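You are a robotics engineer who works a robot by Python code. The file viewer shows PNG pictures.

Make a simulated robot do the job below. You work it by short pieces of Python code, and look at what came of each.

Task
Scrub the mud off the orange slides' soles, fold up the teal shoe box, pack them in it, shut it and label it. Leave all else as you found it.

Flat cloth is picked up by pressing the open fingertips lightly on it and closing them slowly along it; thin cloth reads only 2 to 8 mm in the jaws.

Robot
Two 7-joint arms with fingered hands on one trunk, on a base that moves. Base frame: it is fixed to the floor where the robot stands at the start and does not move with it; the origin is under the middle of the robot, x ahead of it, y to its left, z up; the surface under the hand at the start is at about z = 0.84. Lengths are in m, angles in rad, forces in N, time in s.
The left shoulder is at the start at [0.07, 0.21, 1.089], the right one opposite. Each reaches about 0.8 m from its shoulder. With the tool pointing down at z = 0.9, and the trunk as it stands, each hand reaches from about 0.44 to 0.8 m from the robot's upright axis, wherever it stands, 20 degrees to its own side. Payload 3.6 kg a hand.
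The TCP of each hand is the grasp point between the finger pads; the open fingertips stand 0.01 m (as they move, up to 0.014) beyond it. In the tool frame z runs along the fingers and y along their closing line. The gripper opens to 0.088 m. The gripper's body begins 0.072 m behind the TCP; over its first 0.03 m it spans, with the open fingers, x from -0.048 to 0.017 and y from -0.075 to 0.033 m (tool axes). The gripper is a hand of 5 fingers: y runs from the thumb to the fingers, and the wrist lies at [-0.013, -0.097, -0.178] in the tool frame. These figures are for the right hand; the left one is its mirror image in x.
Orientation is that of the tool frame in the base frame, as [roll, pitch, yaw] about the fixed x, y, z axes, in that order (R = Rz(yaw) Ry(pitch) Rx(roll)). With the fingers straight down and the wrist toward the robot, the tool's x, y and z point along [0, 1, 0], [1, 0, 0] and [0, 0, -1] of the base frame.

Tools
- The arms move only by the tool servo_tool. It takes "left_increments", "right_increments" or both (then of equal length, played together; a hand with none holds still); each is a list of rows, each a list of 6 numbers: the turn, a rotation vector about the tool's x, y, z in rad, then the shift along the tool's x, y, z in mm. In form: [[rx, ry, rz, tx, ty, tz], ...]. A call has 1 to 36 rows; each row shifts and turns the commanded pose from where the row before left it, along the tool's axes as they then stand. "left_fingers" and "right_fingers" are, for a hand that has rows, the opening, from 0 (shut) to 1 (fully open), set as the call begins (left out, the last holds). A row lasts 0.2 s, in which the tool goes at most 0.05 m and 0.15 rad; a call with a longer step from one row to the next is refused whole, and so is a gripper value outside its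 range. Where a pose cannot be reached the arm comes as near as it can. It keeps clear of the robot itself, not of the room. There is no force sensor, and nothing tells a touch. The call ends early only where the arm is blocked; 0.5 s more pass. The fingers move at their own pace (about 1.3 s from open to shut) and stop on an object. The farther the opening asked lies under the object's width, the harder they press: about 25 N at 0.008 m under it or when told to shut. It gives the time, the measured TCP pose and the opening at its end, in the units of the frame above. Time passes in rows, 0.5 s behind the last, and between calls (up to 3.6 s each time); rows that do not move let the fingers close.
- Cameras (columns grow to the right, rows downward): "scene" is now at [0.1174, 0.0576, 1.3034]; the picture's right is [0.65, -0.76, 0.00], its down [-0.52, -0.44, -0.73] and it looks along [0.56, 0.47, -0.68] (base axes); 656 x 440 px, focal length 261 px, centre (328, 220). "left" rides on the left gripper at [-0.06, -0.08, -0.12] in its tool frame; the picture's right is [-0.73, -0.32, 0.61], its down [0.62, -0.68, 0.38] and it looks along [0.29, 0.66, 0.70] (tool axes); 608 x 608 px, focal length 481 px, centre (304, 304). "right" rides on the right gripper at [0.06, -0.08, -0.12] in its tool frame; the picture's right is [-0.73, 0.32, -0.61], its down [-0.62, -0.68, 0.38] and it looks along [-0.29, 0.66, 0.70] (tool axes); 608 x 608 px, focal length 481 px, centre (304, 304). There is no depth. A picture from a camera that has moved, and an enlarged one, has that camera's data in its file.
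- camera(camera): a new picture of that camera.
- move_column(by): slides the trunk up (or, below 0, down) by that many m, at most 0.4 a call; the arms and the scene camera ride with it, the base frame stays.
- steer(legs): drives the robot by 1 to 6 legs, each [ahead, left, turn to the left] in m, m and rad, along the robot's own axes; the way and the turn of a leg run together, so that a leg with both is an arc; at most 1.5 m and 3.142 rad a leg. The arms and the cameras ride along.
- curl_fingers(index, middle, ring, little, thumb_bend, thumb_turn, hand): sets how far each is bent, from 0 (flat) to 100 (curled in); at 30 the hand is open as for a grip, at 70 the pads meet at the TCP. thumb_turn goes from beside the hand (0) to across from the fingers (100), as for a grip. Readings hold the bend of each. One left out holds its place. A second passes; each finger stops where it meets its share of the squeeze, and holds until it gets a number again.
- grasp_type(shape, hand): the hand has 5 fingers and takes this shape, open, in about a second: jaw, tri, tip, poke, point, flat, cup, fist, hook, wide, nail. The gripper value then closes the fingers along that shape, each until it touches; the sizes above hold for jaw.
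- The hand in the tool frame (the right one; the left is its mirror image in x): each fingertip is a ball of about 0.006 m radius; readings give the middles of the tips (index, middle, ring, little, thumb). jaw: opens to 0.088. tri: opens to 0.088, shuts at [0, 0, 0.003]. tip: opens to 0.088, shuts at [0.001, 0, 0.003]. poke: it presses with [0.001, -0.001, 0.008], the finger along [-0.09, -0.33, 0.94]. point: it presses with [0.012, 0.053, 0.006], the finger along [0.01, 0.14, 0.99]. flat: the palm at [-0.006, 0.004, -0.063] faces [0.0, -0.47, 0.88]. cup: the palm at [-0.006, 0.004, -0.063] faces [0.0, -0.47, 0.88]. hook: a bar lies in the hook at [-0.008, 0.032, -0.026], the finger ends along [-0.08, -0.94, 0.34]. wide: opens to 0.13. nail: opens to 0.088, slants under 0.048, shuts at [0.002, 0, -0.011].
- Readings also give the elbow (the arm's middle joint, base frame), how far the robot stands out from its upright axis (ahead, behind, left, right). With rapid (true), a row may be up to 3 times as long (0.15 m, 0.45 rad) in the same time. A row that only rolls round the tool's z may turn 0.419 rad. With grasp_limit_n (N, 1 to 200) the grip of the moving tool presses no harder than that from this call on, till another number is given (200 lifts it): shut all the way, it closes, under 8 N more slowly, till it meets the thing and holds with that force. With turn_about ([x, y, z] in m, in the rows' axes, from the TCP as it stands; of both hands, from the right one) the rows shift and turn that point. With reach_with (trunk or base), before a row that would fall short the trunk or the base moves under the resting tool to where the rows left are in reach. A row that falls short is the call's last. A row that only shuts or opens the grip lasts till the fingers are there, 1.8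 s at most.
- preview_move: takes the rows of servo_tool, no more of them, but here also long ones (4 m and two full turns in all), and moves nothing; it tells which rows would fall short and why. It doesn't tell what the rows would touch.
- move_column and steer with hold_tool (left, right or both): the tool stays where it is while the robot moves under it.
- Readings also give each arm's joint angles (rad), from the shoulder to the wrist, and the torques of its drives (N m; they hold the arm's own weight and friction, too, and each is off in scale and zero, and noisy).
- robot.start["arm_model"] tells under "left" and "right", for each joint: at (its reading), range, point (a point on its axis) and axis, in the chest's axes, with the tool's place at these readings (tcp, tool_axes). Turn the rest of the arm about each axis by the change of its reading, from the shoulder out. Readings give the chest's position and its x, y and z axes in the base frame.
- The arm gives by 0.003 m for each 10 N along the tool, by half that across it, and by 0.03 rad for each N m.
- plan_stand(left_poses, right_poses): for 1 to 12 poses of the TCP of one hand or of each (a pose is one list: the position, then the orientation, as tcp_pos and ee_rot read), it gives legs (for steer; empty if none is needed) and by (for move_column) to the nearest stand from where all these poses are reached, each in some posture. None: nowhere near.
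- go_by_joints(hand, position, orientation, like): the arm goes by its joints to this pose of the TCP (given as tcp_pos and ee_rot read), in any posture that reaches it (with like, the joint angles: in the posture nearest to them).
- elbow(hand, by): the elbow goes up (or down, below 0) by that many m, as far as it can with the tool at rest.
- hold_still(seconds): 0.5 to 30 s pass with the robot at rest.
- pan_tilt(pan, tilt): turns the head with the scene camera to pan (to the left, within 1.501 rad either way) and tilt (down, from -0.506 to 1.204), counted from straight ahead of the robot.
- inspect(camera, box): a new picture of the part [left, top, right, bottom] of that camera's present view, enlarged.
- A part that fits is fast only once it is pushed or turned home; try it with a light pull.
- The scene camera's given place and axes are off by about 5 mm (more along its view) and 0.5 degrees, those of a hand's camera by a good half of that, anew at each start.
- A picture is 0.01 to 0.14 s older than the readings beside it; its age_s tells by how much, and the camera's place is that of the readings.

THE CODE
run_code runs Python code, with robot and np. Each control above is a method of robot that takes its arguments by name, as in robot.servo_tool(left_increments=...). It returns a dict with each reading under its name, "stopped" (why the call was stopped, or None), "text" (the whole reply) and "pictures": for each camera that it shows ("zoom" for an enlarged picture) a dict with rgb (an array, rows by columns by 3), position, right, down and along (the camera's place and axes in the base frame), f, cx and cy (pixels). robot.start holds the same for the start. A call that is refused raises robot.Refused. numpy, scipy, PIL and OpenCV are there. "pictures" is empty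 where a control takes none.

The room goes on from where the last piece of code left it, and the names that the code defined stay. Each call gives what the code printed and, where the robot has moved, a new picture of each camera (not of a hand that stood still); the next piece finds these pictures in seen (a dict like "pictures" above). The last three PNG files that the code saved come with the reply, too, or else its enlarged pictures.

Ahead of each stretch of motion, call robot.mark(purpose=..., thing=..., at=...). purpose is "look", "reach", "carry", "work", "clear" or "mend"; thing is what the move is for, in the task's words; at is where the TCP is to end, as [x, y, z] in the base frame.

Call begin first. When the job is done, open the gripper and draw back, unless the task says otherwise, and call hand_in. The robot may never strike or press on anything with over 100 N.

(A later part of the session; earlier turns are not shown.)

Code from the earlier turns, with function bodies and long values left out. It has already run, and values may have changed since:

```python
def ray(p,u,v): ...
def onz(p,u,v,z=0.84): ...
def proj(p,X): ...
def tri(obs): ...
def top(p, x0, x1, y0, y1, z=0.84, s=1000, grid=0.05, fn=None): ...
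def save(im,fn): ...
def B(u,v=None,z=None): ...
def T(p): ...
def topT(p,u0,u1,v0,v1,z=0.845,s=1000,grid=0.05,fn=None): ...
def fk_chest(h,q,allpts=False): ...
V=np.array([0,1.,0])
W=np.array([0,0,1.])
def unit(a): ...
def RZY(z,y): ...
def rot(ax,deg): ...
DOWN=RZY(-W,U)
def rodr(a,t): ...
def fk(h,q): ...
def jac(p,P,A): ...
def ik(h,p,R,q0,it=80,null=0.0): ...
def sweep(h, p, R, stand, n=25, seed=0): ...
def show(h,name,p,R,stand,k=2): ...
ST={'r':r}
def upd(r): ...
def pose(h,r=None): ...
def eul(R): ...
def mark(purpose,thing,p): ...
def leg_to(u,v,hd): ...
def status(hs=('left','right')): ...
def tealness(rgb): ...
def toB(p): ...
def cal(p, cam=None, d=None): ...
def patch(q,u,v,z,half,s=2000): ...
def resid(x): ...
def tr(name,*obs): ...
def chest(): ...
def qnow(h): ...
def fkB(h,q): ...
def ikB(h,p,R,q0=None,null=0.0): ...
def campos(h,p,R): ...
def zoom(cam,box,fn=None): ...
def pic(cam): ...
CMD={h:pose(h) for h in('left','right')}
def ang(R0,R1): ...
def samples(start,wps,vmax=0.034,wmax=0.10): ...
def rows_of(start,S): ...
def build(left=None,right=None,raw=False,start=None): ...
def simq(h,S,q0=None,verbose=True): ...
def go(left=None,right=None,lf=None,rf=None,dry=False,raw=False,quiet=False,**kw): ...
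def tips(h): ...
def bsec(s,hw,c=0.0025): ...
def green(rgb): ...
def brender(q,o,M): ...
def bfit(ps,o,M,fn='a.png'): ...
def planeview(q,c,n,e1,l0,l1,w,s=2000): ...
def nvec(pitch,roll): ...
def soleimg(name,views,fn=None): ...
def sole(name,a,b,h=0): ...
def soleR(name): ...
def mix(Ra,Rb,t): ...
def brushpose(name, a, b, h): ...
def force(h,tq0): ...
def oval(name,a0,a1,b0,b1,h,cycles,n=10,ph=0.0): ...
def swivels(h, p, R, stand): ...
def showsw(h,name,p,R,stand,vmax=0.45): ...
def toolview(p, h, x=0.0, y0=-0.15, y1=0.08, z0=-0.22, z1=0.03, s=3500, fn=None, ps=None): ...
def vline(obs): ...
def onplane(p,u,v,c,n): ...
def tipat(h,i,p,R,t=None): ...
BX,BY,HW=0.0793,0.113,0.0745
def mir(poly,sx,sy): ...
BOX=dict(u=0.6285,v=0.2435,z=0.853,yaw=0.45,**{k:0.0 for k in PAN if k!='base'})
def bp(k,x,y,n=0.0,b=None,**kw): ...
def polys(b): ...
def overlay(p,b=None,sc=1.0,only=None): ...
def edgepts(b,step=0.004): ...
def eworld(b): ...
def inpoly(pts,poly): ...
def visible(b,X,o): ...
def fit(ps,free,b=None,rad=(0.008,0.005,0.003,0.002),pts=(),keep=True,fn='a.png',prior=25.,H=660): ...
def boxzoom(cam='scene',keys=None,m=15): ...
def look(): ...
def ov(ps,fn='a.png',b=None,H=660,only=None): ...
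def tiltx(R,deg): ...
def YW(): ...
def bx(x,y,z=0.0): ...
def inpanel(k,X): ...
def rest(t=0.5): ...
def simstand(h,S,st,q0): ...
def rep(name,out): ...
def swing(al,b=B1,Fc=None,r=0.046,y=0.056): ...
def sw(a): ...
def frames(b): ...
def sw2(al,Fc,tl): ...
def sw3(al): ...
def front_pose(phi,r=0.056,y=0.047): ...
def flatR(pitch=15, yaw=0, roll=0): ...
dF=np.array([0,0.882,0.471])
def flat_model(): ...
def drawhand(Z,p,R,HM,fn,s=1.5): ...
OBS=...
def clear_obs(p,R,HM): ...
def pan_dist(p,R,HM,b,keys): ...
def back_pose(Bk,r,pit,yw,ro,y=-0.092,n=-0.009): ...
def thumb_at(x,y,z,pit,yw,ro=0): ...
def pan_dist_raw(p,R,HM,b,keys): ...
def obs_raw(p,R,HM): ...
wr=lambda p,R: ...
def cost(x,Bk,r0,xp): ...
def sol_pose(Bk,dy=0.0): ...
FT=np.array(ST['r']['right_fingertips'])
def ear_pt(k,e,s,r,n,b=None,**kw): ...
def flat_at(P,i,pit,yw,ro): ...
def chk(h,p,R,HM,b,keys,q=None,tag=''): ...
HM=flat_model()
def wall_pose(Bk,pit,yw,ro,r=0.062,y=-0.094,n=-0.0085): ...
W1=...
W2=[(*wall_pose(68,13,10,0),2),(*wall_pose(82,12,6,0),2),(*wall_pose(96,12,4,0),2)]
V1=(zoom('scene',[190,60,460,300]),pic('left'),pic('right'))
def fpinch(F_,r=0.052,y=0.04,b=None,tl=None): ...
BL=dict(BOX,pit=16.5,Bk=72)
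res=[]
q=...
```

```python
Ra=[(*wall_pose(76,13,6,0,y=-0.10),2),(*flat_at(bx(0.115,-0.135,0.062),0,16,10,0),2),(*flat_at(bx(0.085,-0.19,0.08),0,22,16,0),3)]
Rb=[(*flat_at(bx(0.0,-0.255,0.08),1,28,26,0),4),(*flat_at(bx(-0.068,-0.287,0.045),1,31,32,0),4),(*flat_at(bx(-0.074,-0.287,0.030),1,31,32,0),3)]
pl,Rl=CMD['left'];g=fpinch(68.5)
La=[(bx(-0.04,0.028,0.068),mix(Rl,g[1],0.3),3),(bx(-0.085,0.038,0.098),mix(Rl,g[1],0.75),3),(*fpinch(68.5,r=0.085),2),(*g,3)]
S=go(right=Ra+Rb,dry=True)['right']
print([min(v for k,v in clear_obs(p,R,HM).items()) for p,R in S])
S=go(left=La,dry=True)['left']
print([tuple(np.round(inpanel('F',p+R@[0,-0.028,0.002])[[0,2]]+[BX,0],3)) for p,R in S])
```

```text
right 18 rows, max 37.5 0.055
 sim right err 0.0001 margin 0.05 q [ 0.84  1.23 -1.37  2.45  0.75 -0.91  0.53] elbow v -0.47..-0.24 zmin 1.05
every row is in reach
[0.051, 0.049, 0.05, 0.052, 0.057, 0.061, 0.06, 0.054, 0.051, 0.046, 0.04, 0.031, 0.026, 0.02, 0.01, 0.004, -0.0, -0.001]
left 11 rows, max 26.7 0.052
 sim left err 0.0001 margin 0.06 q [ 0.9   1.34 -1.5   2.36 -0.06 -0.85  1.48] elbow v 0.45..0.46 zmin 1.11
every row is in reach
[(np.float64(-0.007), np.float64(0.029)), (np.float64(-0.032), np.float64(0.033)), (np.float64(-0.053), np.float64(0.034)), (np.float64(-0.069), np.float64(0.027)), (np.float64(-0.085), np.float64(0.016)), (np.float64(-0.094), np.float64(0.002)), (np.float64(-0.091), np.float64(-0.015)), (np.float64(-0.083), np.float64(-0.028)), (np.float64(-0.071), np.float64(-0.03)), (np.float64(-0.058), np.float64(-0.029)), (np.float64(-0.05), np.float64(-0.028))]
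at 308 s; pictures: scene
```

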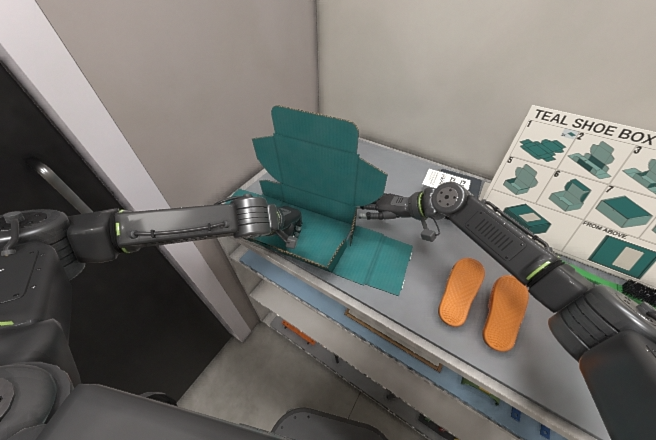

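```python
Rb=[(*flat_at(bx(0.0,-0.255,0.085),1,28,26,0),4),(*flat_at(bx(-0.062,-0.283,0.066),1,31,31,0),4),(*flat_at(bx(-0.074,-0.284,0.052),1,32,32,0),3)]
print([min(v for k,v in clear_obs(p,R,HM).items()) for p,R in build(right=Ra+Rb)['right']])
mark('reach','teal shoe box: right side flap, front wall',Rb[-1][0])
go(right=Ra,quiet=True)
go(left=La,right=Rb,lf=0.5)
V1=(zoom('scene',[190,60,460,300]),pic('left'),pic('right'))
b=fit(V1,['u','v','yaw','F','Bk','lid','eFR','eBR'],b=dict(BOX,Bk=72),rad=(0.02,0.012,0.008,0.005,0.003,0.002))
print([np.round(inpanel('F',t)+[BX,0,0],3) for t in tips('left')])
```

```text
[0.051, 0.049, 0.05, 0.052, 0.057, 0.06, 0.06, 0.055, 0.054, 0.05, 0.044, 0.037, 0.032, 0.032, 0.03, 0.025, 0.02, 0.017]
left t 313.7 at [0.4397 0.3051 0.903 ] dev mm [-4.2  2.3  1.6] deg [ 0.2 -0.3  0.2] open 0.0433 q [0.897, 1.356, -1.508, 2.377, -0.079, -0.855, 1.494] el [0.06 0.46 1.13] tq [4.61, 5.53, 4.71, 3.16, -0.28, 0.19, -0.01]
right t 313.7 at [ 0.4739 -0.0894  0.8941] dev mm [ 0.6  1.6 -1.9] deg [0.4 0.1 0.4] open 0.0001 q [0.88, 1.23, -1.325, 2.484, 0.834, -0.97, 0.518] el [ 0.43 -0.46  1.11] tq [6.81, 3.35, 3.53, 2.54, -0.13, 0.46, 0.03]
fit {'u': (np.float64(0.5464), 0.1), 'v': (np.float64(0.2777), 0.1), 'yaw': (np.float64(9.0), 0.0), 'F': (np.float64(63.8), 0.1), 'Bk': (np.float64(71.8), 0.2), 'lid': (np.float64(2.5), 0.3), 'eFR': (np.float64(79.6), 0.3), 'eBR': (np.float64(79.7), 0.2)}
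[array([-0.049,  0.038,  0.031]), array([-0.05 ,  0.052,  0.029]), array([-0.052,  0.066,  0.03 ]), array([-0.062,  0.08 ,  0.033]), array([-0.054,  0.045, -0.027])]
at 314 s; pictures: scene, right, left, a.png, b.png
```

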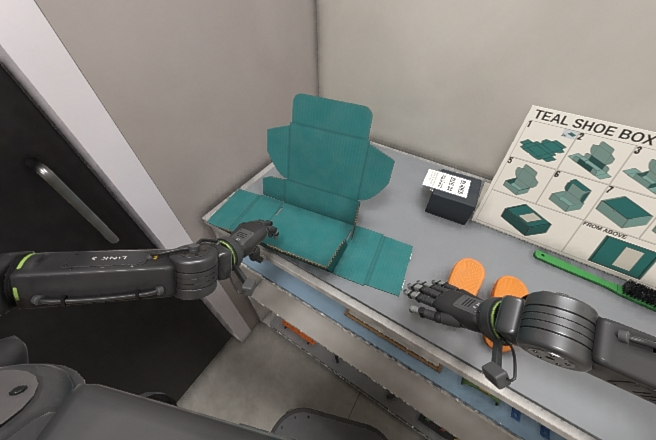

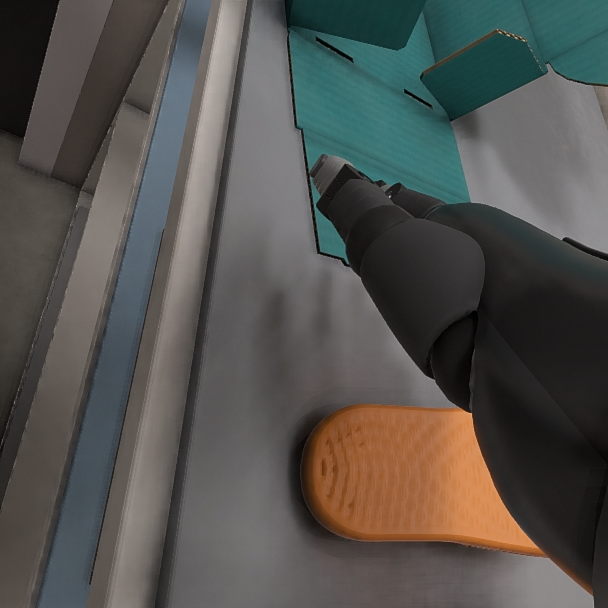

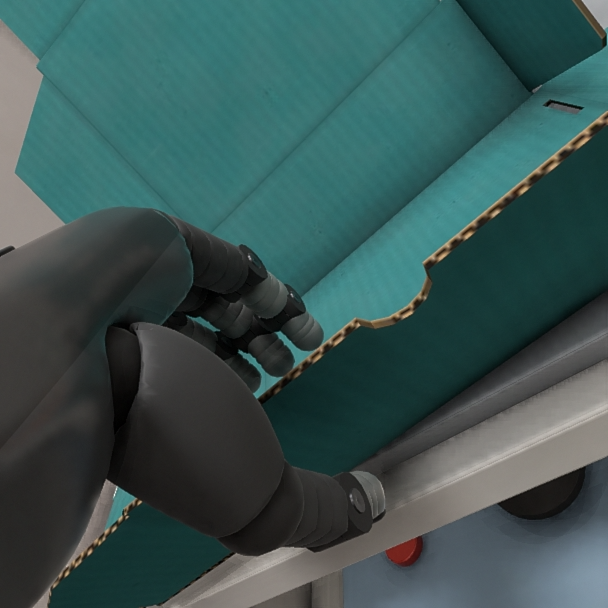

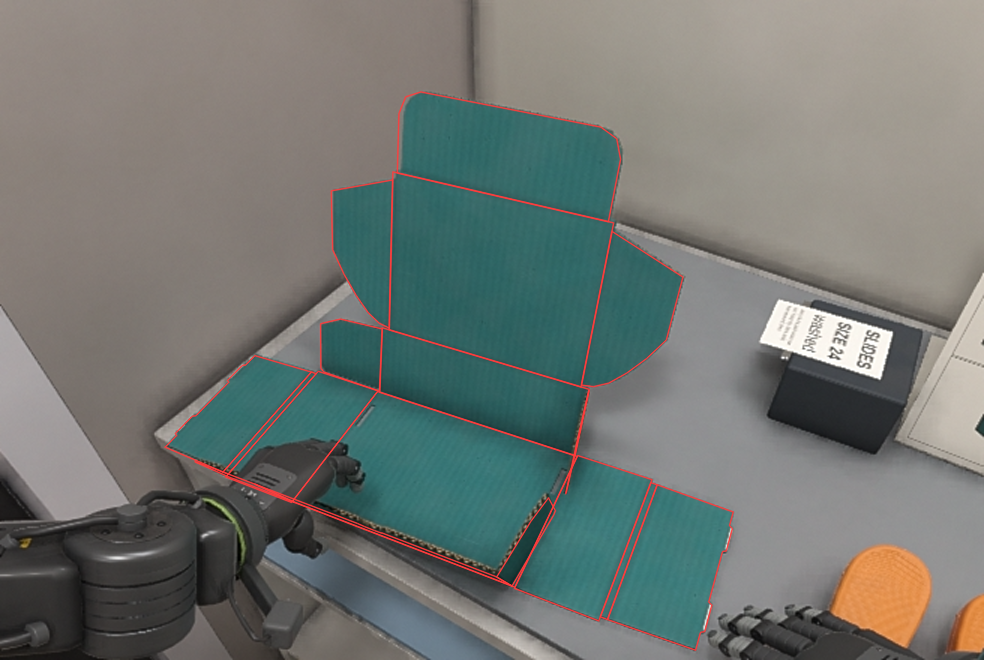

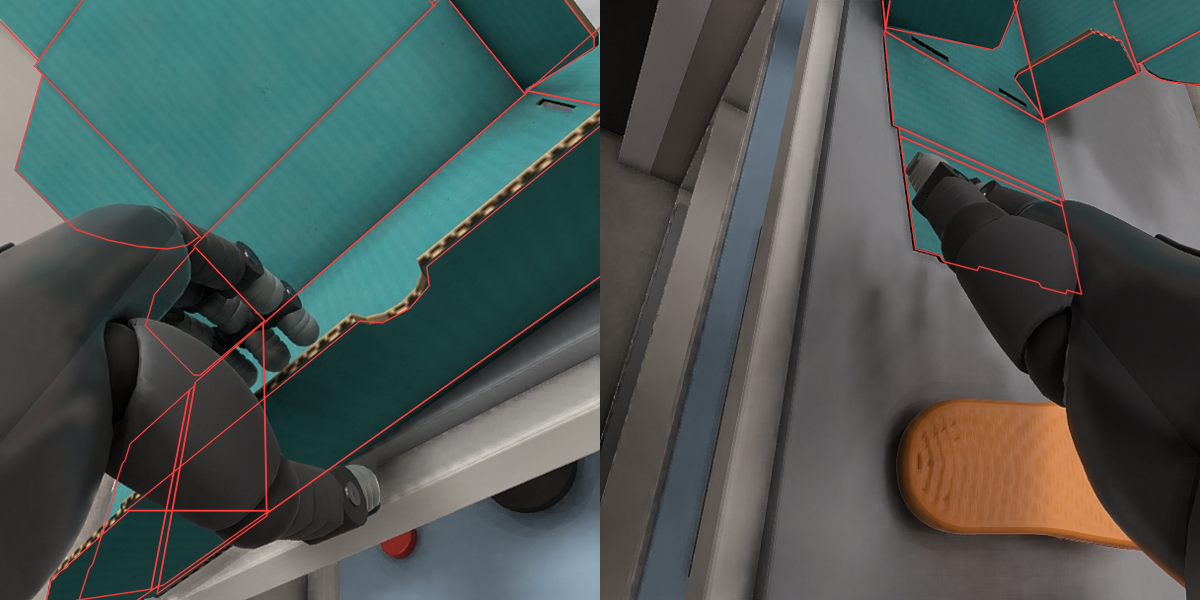

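```python
mark('work','teal shoe box: lift the blank by the front wall',fpinch(64,b=dict(BOX,pit=16.5))[0])
go(left=[(None,None,1)],lf=0.0)
off=CMD['left'][0]-fpinch(63.8,y=0.043)[0];print(off)
lift=lambda a:(fpinch(65,y=0.043,b=dict(BOX,pit=a))[0]+off*0.8,fpinch(66,b=dict(BOX,pit=a))[1])
go(left=[(*lift(8),3),(*lift(16.5),3)])
V1=(zoom('scene',[190,60,460,300]),pic('left'),pic('right'))
b=fit(V1,['u','v','yaw','pit','rol','F','Bk'],b=dict(BOX,pit=16),rad=(0.02,0.012,0.008,0.005,0.003,0.002))
```

```text
left t 315.9 at [0.4398 0.3053 0.9031] dev mm [-4.   2.5  1.7] deg [ 0.3 -0.3 -0.2] open 0.0003 q [0.897, 1.356, -1.508, 2.377, -0.079, -0.853, 1.491] el [0.06 0.46 1.13] tq [4.11, 5.11, 4.5, 3.44, -0.26, 0.0, 0.07]
[ 0.0051 -0.0015  0.0017]
left t 317.9 at [0.4598 0.3072 0.9528] dev mm [-4.6  0.7  1.9] deg [ 0.  -0.4  0.3] open 0.0003 q [1.168, 1.288, -1.412, 2.334, 0.653, -1.021, 1.087] el [0.1  0.47 1.15] tq [5.96, 3.05, 5.25, 1.62, -0.26, 0.21, 0.0]
fit {'u': (np.float64(0.5445), 0.1), 'v': (np.float64(0.2927), 0.1), 'yaw': (np.float64(18.8), 0.1), 'pit': (np.float64(15.5), 0.1), 'rol': (np.float64(-0.1), 0.0), 'F': (np.float64(70.8), 0.2), 'Bk': (np.float64(60.7), 0.1)}
at 318 s; pictures: scene, left, a.png, b.png
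```

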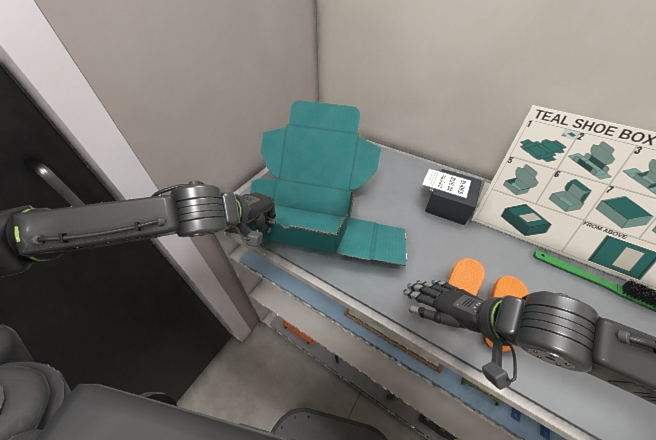

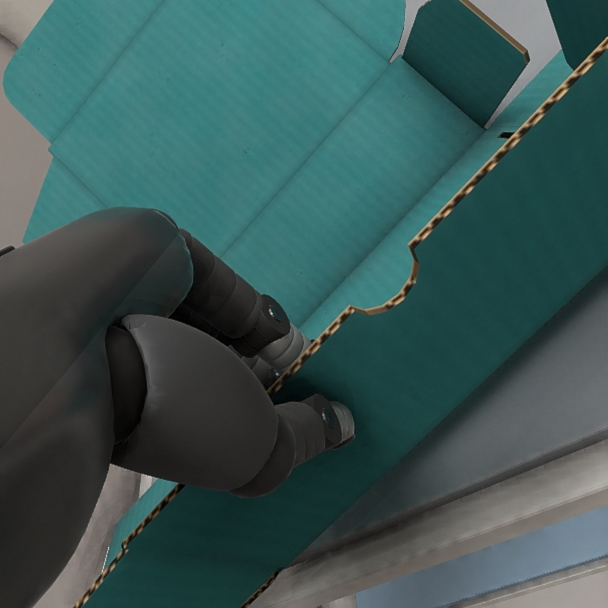

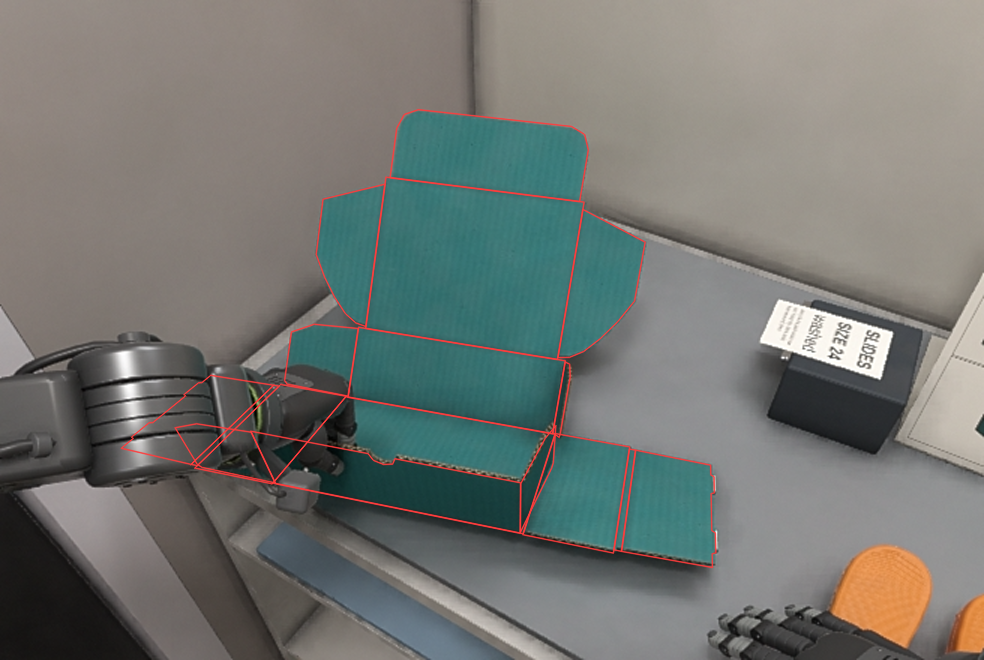

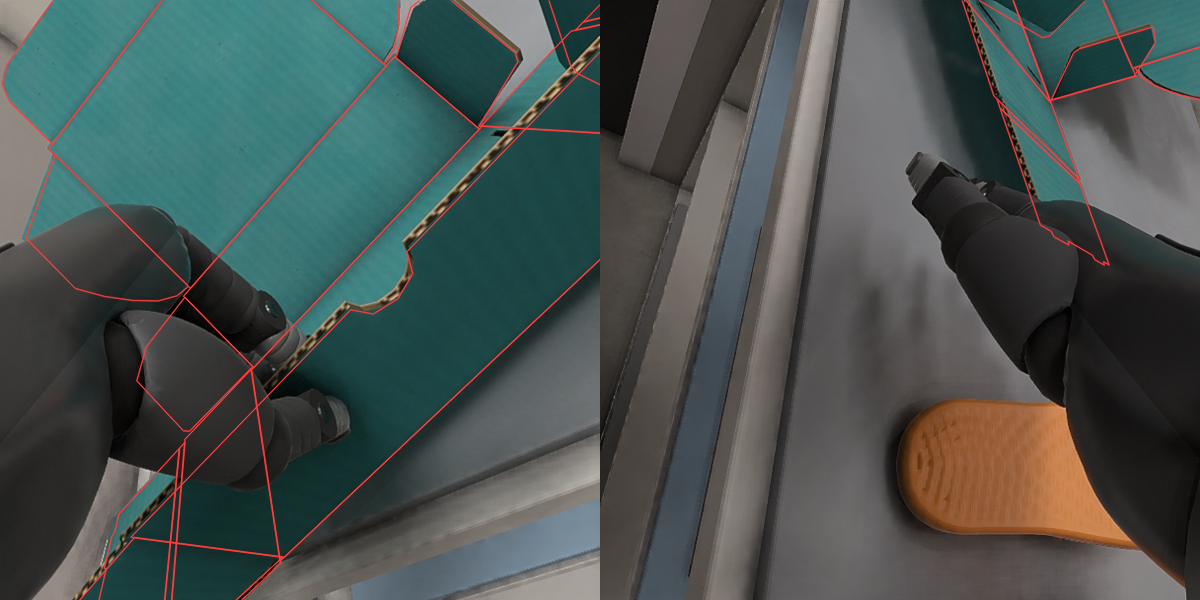

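```python
pl,Rl=CMD['left']
mark('mend','teal shoe box: square the blank',pl)
go(left=[(pl+[0.003,0.0,0.002],rot(W,-10.5)@Rl,5)])
V1=(zoom('scene',[190,60,460,300]),pic('left'),pic('right'))
b=fit(V1,['u','v','yaw','pit','rol','F','Bk'],b=dict(BOX,u=0.55,v=0.279,yaw=9.5),rad=(0.02,0.012,0.008,0.005,0.003,0.002))
print(np.round([inpanel('iR',t) for t in tips('right')],3))
```

```text
left t 319.5 at [0.4623 0.3083 0.9538] dev mm [-5.1  1.8  0.9] deg [-0.1 -0.3  0.3] open 0.0003 q [1.189, 1.321, -1.417, 2.276, 0.81, -0.853, 0.824] el [0.09 0.46 1.16] tq [5.61, 3.71, 5.34, 1.81, -0.2, 0.58, -0.03]
fit {'u': (np.float64(0.5436), 0.1), 'v': (np.float64(0.2834), 0.1), 'yaw': (np.float64(12.0), 0.1), 'pit': (np.float64(16.4), 0.1), 'rol': (np.float64(-0.5), 0.0), 'F': (np.float64(71.1), 0.2), 'Bk': (np.float64(60.0), 0.1)}
[[-0.115 -0.276  0.002]
 [-0.095 -0.281  0.001]
 [-0.085 -0.298  0.007]
 [-0.083 -0.324  0.019]
 [-0.157 -0.29   0.008]]
at 320 s; pictures: scene, left, a.png, b.png
```

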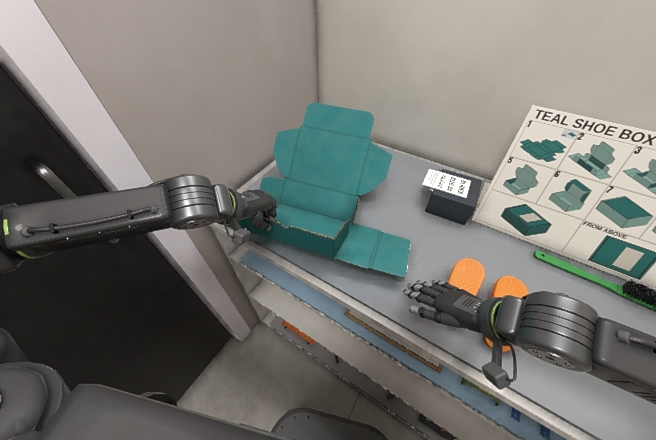

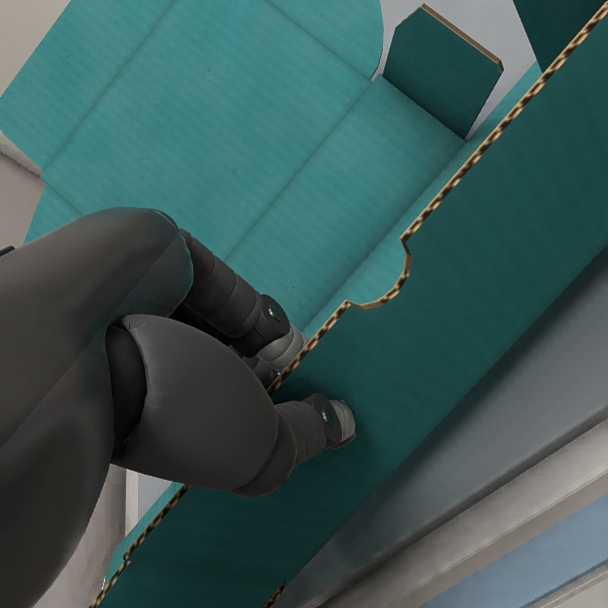

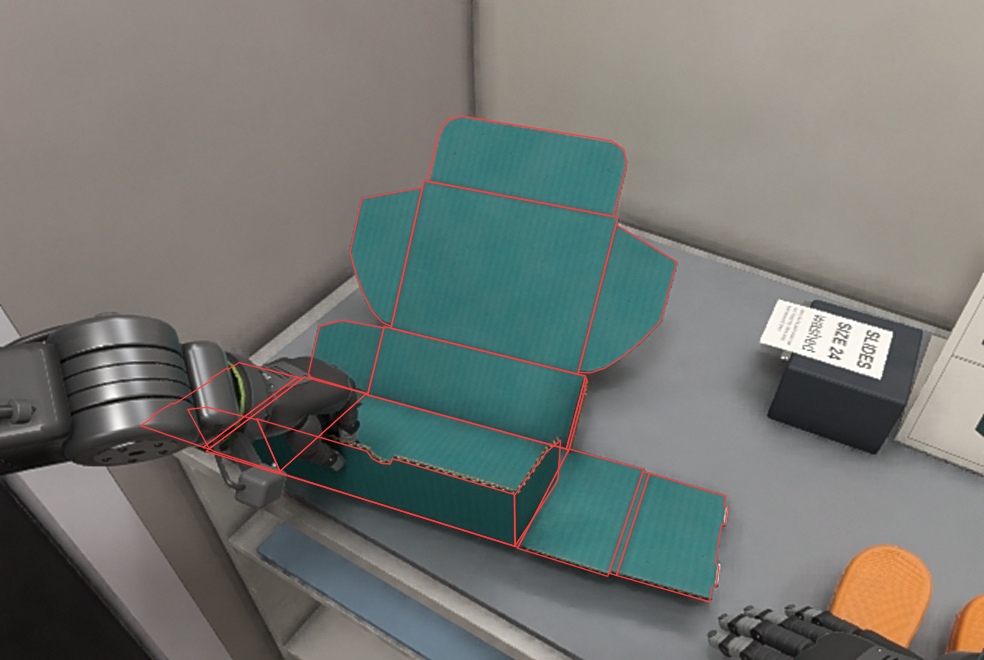

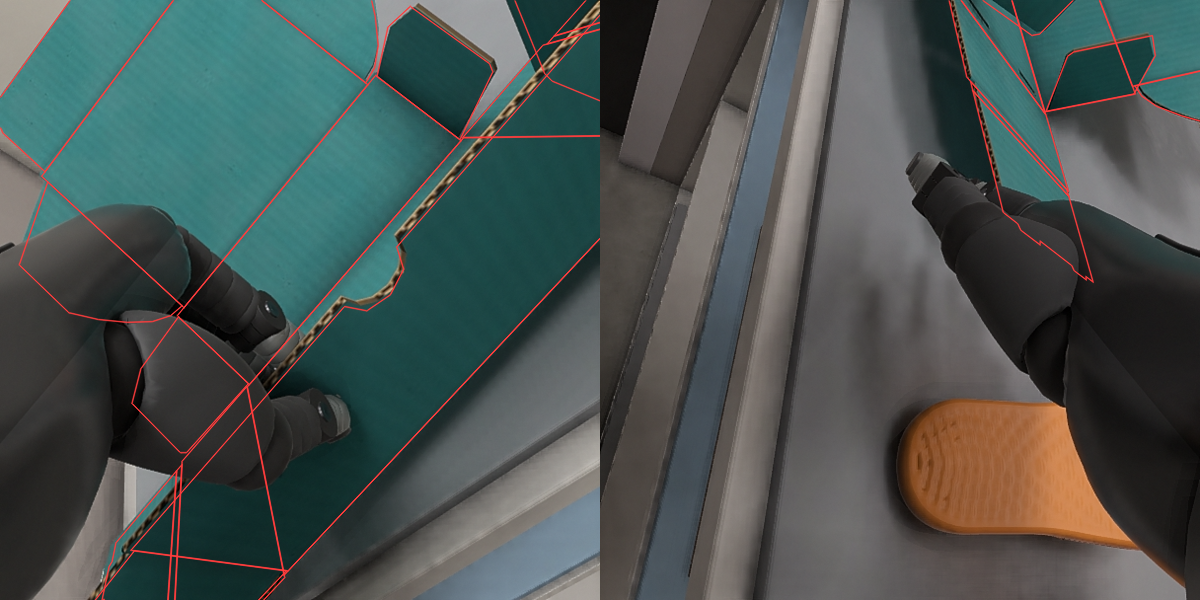

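```python
def bx0(x,y,z=0.): return bp('base',x,y,z,pit=0,rol=0)
def side_b(sd,o,s,i,b=None): return dict(b or BOX,**{'o'+sd:o,'s'+sd:s,'i'+sd:i})
def side_pt(sd,osi,x,a,n,pan='i'):
    sy=1 if sd=='L' else -1;y0=0.1947 if pan=='i' else 0.113
    return bp(pan+sd,x,sy*(y0+a),n,b=dict(side_b(sd,*osi),pit=0,rol=0))
U1=[(*flat_at(bx0(-0.078,-0.272,0.026),1,31,35,0),3),(*flat_at(bx0(-0.054,-0.238,0.010),1,30,36,0),3)]
S=go(right=U1,dry=True)['right']
for p,R in S: print({k:v for k,v in clear_obs(p,R,HM).items() if v<0.03},pan_dist(p,R,HM,BOX,['iR']))
q=None
RS=[((18,0,0),-0.048,0.046,26,33),((34,1,0),-0.04,0.048,22,26),((50,10,7),-0.03,0.05,20,16),((66,20,15),-0.015,0.052,20,6)]
U2=[]
for osi,x,a,pit,yw in RS:
    p,R=flat_at(side_pt('R',osi,x,a,-0.0085),1,pit,yw,0);U2.append((p,R,3))
    q=chk('right',p,R,HM,dict(side_b('R',*osi),pit=0,rol=0,F=90),['iR','oR','dR','eBR'],q,osi)
```

```text
right 6 rows, max 18.8 0.011
 sim right err 0.0001 margin 0.04 q [ 0.83  1.   -1.36  2.29  0.69 -0.97  0.57] elbow v -0.46..-0.42 zmin 1.07
every row is in reach
{'sl1': 0.029, 'sl2': 0.013} {'iR': (0.017, 11)}
{'sl1': 0.022, 'sl2': 0.008} {'iR': (0.013, 11)}
{'mat': 0.021, 'sl1': 0.018, 'sl2': 0.005} {'iR': (0.015, 11)}
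{'mat': 0.014, 'sl1': 0.019, 'sl2': 0.006} {'iR': (0.011, 17)}
{'mat': 0.008, 'sl1': 0.021, 'sl2': 0.011} {'iR': (0.008, 16)}
{'mat': 0.005, 'sl1': 0.024, 'sl2': 0.015} {'iR': (0.005, 15)}
(18, 0, 0) 0.0 [ 0.85  1.05 -1.35  2.29  0.74 -0.87  0.48] el [ 0.46 -0.43  1.08] {'mat': 0.026, 'sl2': 0.022} {'iR': (-0.007, 4)}
(34, 1, 0) 0.0001 [ 0.95  1.07 -1.34  2.25  0.96 -0.77  0.27] el [ 0.46 -0.43  1.09] {} {'iR': (-0.005, 5)}
(50, 10, 7) 0.0 [ 1.1   0.98 -1.35  2.13  1.29 -0.77 -0.04] el [ 0.49 -0.4   1.11] {} {'iR': (-0.0, 5)}
(66, 20, 15) 0.0 [ 1.21  0.79 -1.35  1.91  1.54 -0.85 -0.32] el [ 0.52 -0.35  1.11] {} {'iR': (0.001, 11)}
at 320 s; pictures: scene
```

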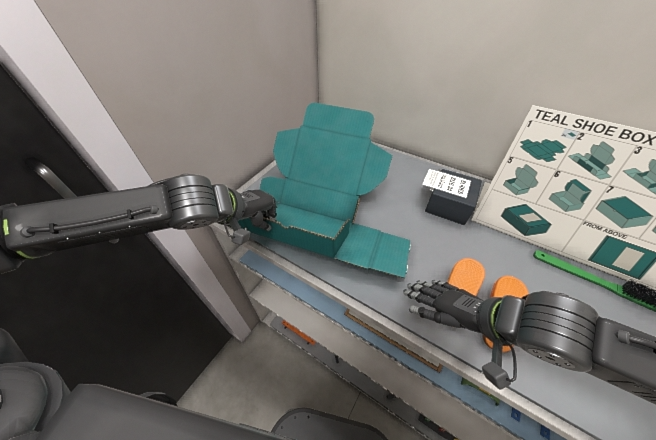

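```python
mark('reach','teal shoe box: right side flap',U1[-1][0])
go(right=U1)
pl,Rl=CMD['left'];g=inpanel('F',pose('left')[0]);print('grip',g+[BX,0,0])
offL=pl-pose('left')[0]
def fhold(F_,pit,tl,dz=0): 
    return bp('F',*g,b=dict(BOX,F=F_,pit=pit,rol=0))+offL+[0,0,dz],YW()@rot(W,-13.5)@rot(V,-tl)@DOWN
print(ang(fhold(71,16.4,7.5)[1],Rl))
mark('work','teal shoe box: hold the front wall',fhold(92,0,2,-0.005)[0])
go(left=[(*fhold(73,8,10),3),(*fhold(75,0,12,-0.001),3),(*fhold(77,0,11,-0.005),2),(*fhold(93,0,2,-0.005),4)])
V1=(zoom('scene',[190,60,460,300]),pic('left'),pic('right'))
b=fit(V1,['u','v','yaw','F','Bk','oR','eFR','eBR'],b=dict(BOX,pit=0,rol=0,F=88,oR=10),rad=(0.02,0.012,0.008,0.005,0.003,0.002))
```

```text
right t 321.3 at [ 0.4982 -0.0346  0.848 ] dev mm [ 2.   2.2 -2.9] deg [ 0.  -0.   0.5] open 0.0001 q [0.853, 0.998, -1.382, 2.281, 0.691, -0.958, 0.565] el [ 0.46 -0.41  1.07] tq [7.75, 2.28, 4.12, 2.89, -0.3, 0.47, 0.09]
grip [-0.0565  0.0407  0.0012]
0.00031071489204973195
left t 324.4 at [0.4621 0.3059 0.9077] dev mm [-4.5  0.1  4.3] deg [-0.1 -0.4  0.1] open 0.0003 q [1.176, 1.248, -1.508, 2.19, 0.796, -0.853, 0.815] el [0.11 0.46 1.14] tq [4.88, 2.84, 4.12, 0.72, -0.23, 0.13, -0.04]
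fit {'u': (np.float64(0.5467), 0.1), 'v': (np.float64(0.2853), 0.1), 'yaw': (np.float64(14.5), 0.0), 'F': (np.float64(88.9), 0.1), 'Bk': (np.float64(59.4), 0.2), 'oR': (np.float64(-3.6), 0.2), 'eFR': (np.float64(79.8), 0.2), 'eBR': (np.float64(82.5), 0.2)}
at 324 s; pictures: scene, right, left, a.png, b.png
```

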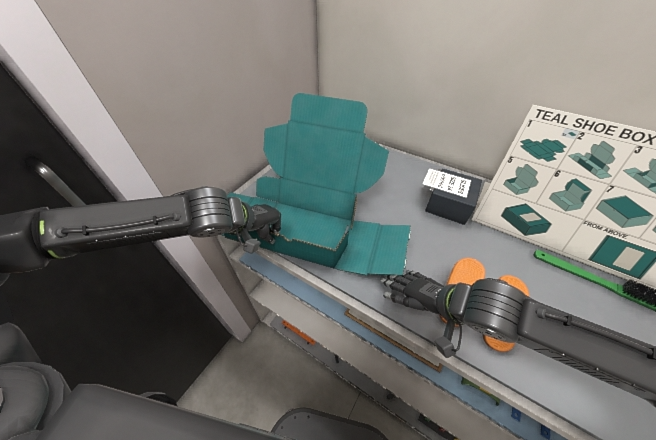

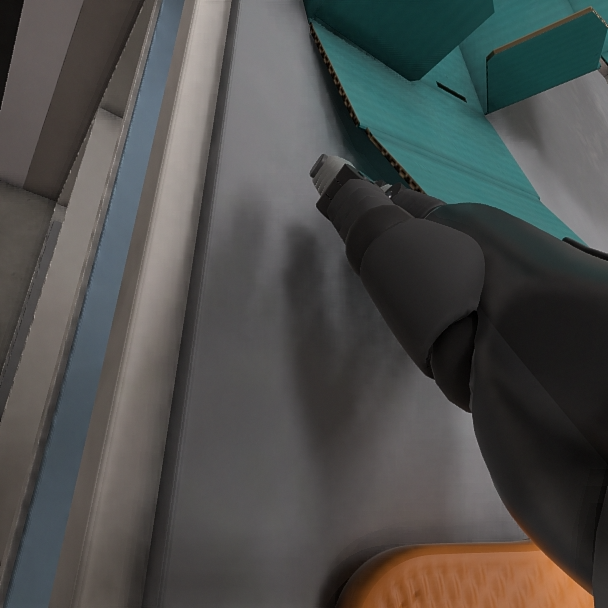

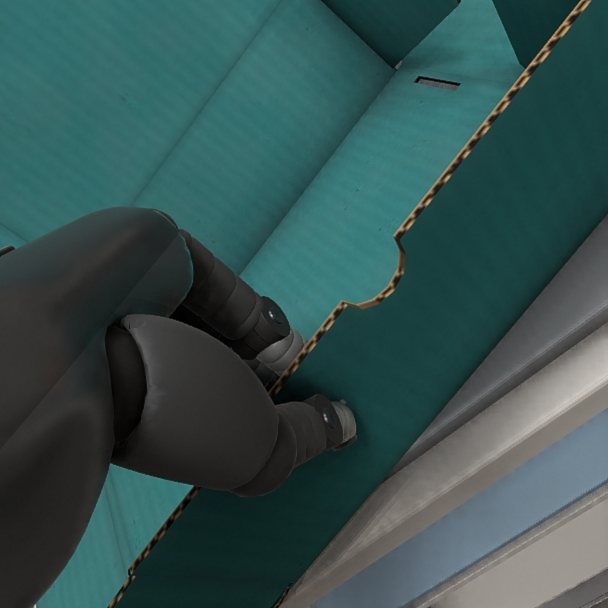

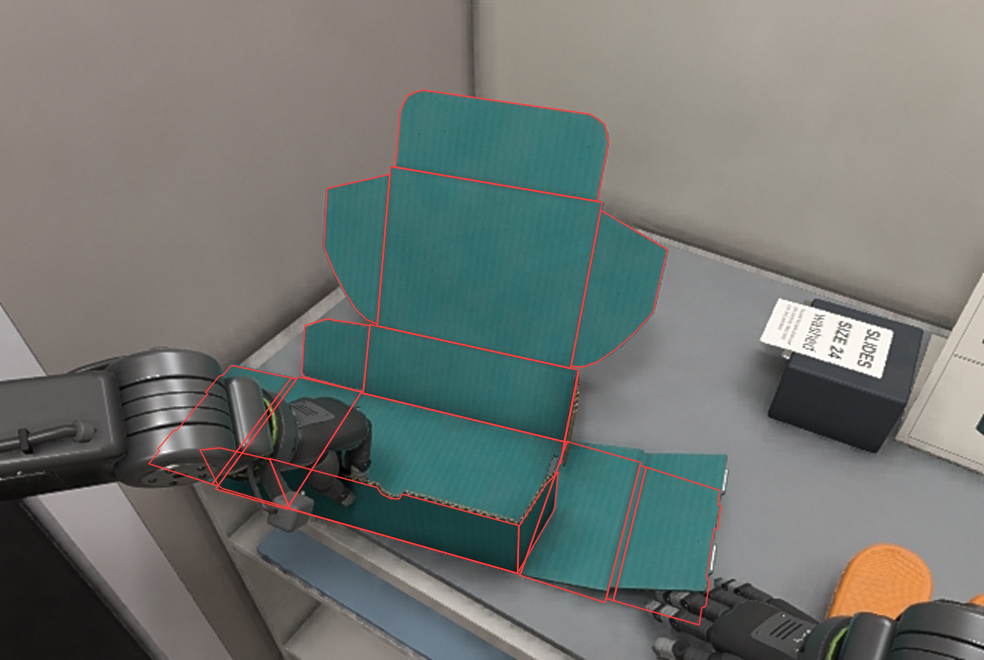

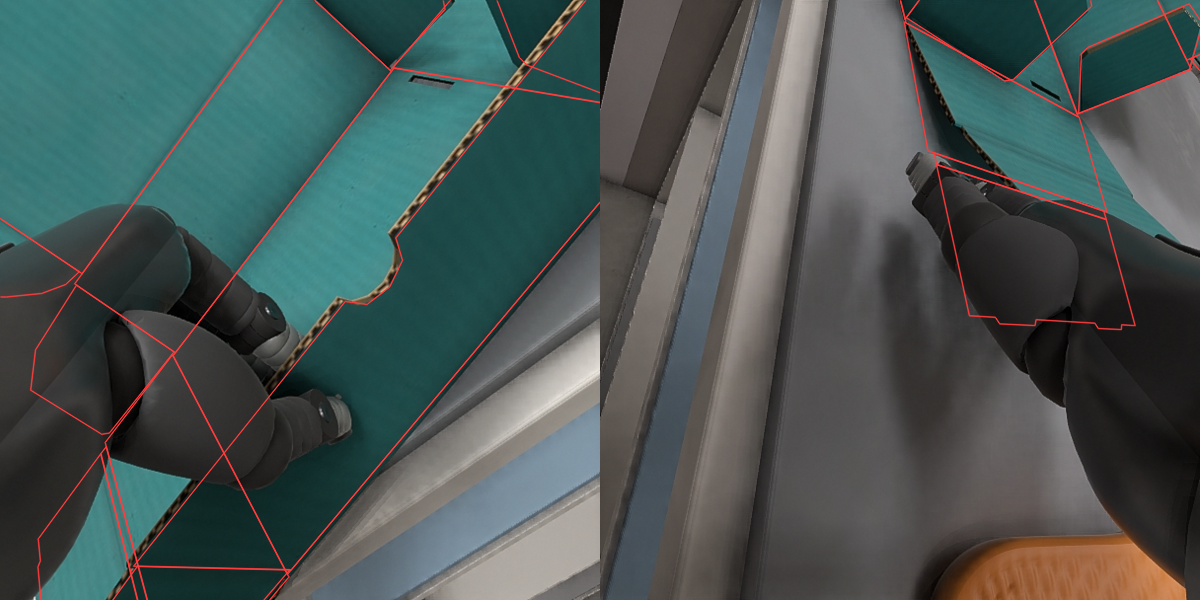

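```python
BOX.update(oR=10)
RS=[((20,0,0),-0.05,0.046,26,35),((35,1,0),-0.038,0.047,22,28),((50,10,7),-0.025,0.05,20,18),((66,20,15),-0.012,0.052,20,8)]
U2=[(*flat_at(side_pt('R',osi,x,a,-0.0085),1,pit,yw,0),3) for osi,x,a,pit,yw in RS]
mark('work','teal shoe box: right side wall',U2[-1][0])
pl,Rl=CMD['left']
go(right=U2,left=[(pl+[0.001,0,-0.002],None,2)])
V1=(zoom('scene',[190,60,460,300]),pic('left'),pic('right'))
b=fit(V1,['u','v','yaw','F','Bk','oR','sR','iR','eFR','eBR'],b=dict(BOX,oR=66,sR=20,iR=15),rad=(0.02,0.012,0.008,0.005,0.003,0.002))
```

```text
left t 327.4 at [0.4651 0.3064 0.9057] dev mm [-2.5  0.6  4.3] deg [-0.  -0.7  0.1] open 0.0003 q [1.175, 1.244, -1.506, 2.19, 0.785, -0.853, 0.824] el [0.11 0.46 1.14] tq [3.39, 4.2, 2.3, 0.28, 0.12, -0.55, -0.21]
right t 327.4 at [0.5714 0.0604 0.9546] dev mm [0.  0.7 0.9] deg [ 0.3 -0.1  0.4] open 0.0807 q [1.213, 0.771, -1.337, 1.855, 1.593, -0.869, -0.391] el [ 0.52 -0.34  1.11] tq [12.16, -0.07, 5.71, 2.02, 0.23, 0.82, 0.12]
fit {'u': (np.float64(0.5567), 0.1), 'v': (np.float64(0.2963), 0.1), 'yaw': (np.float64(21.7), 0.0), 'F': (np.float64(82.1), 0.1), 'Bk': (np.float64(60.0), 0.1), 'oR': (np.float64(78.0), 0.1), 'sR': (np.float64(7.8), 1.9), 'iR': (np.float64(1.1), 1.9), 'eFR': (np.float64(77.4), 0.3), 'eBR': (np.float64(84.4), 0.3)}
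at 327 s; pictures: scene, right, a.png, b.png
```

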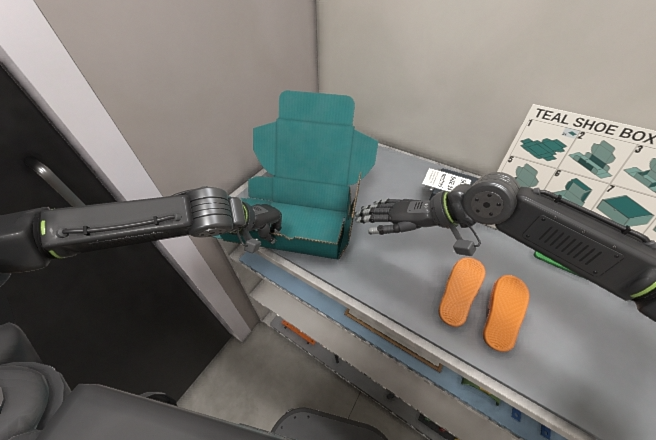

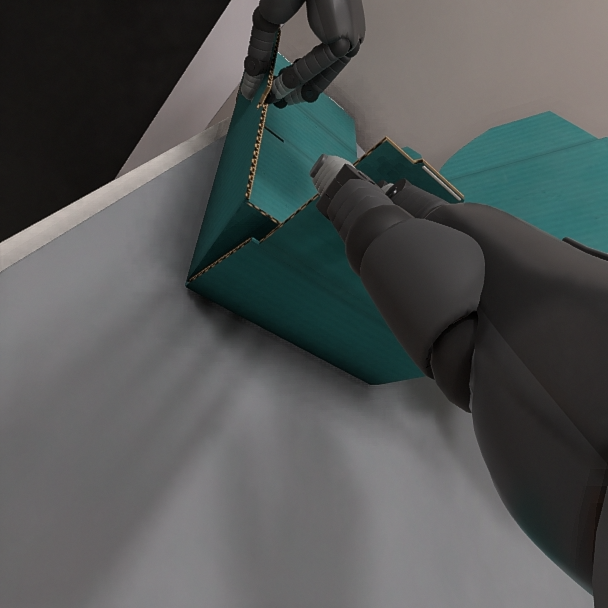

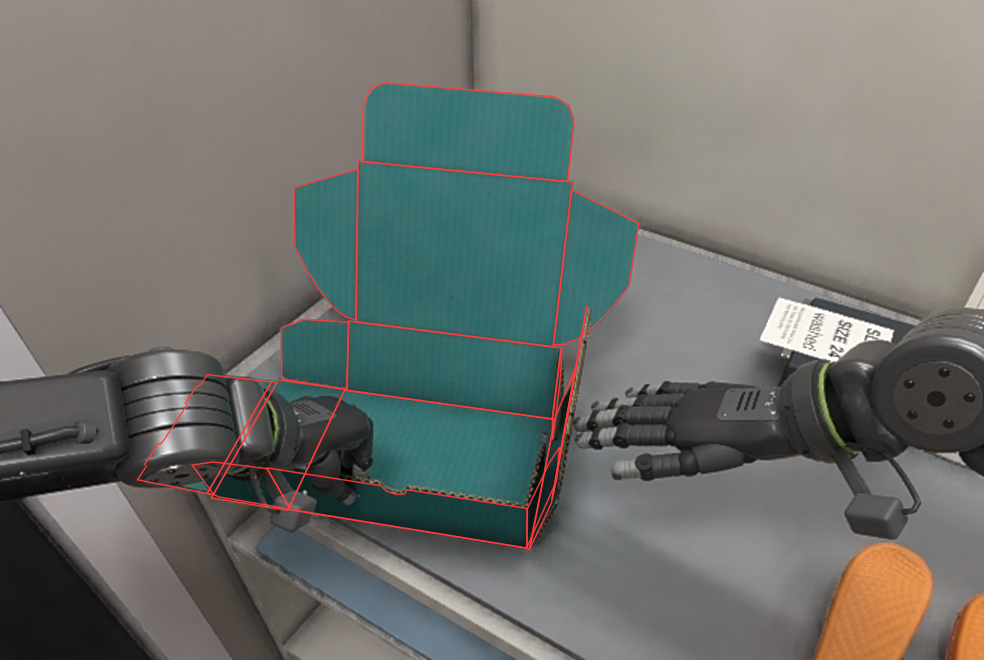

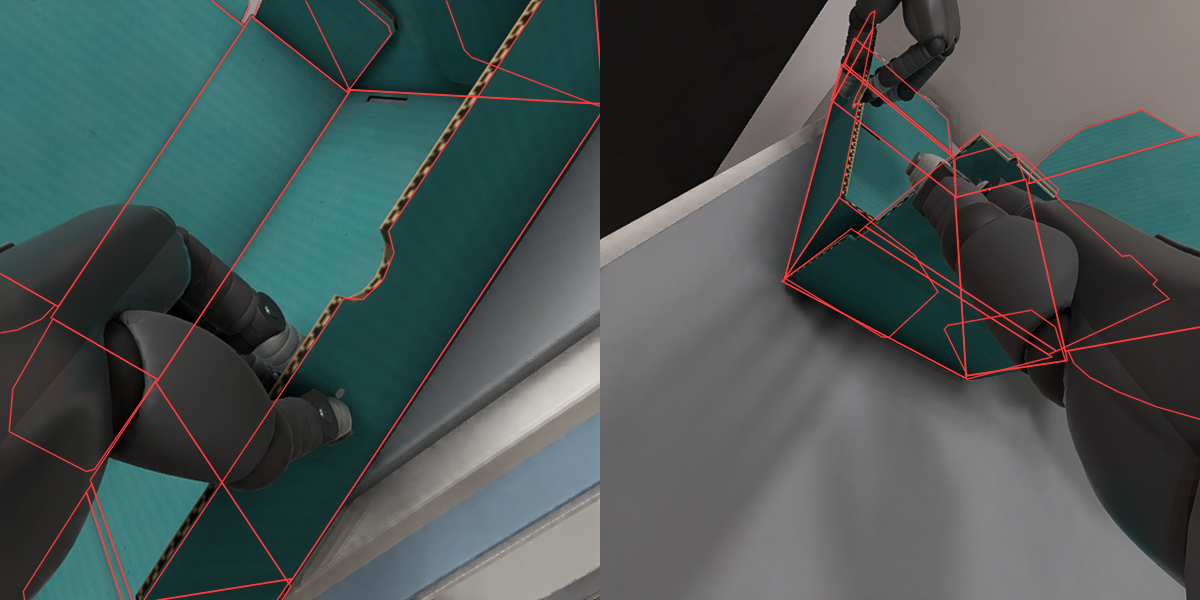

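```python
g=inpanel('F',pose('left')[0]);print('grip',g+[BX,0,0]);offL=np.array([0.003,-0.001,-0.0015])
def fdeep(F_,r,tl,yw): return bp('F',-BX-r,g[1],g[2],F=F_)+offL,rot(W,yw)@rot(V,-tl)@DOWN
mark('work','teal shoe box: hold the front wall',fdeep(83,0.024,6,2)[0])
go(left=[(*fdeep(83,0.024,6,2),5)])
V1=(zoom('scene',[190,60,460,300]),pic('left'),pic('right'))
b=fit(V1,['u','v','yaw','F','Bk','oR','sR','eFR','eBR'],rad=(0.012,0.008,0.005,0.003,0.002))
print('grip',inpanel('F',pose('left')[0])+[BX,0,0],ST['r']['left_fingertips'])
```

```text
grip [-0.0525  0.0432  0.0052]
left t 329.1 at [0.4681 0.3078 0.8889] dev mm [-4.   0.8 12.9] deg [ 0.1 -0.8 -0.4] open 0.0003 q [1.08, 1.236, -1.499, 2.178, 0.581, -0.801, 0.977] el [0.11 0.46 1.13] tq [-1.27, 2.08, -2.84, -0.77, 0.8, -1.18, -0.04]
fit {'u': (np.float64(0.5569), 0.1), 'v': (np.float64(0.297), 0.1), 'yaw': (np.float64(21.4), 0.0), 'F': (np.float64(85.7), 0.1), 'Bk': (np.float64(61.8), 0.1), 'oR': (np.float64(77.3), 0.1), 'sR': (np.float64(8.1), 0.2), 'eFR': (np.float64(82.8), 0.3), 'eBR': (np.float64(84.6), 0.3)}
grip [-0.0358  0.0426  0.0033] [[-0.0053, 0.0038, 0.0042], [0.01, 0.0001, 0.0017], [0.0235, -0.0039, -0.0022], [0.035, -0.0011, -0.0096], [-0.0067, -0.0058, 0.0025]]
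at 329 s; pictures: scene, left, a.png, b.png
```

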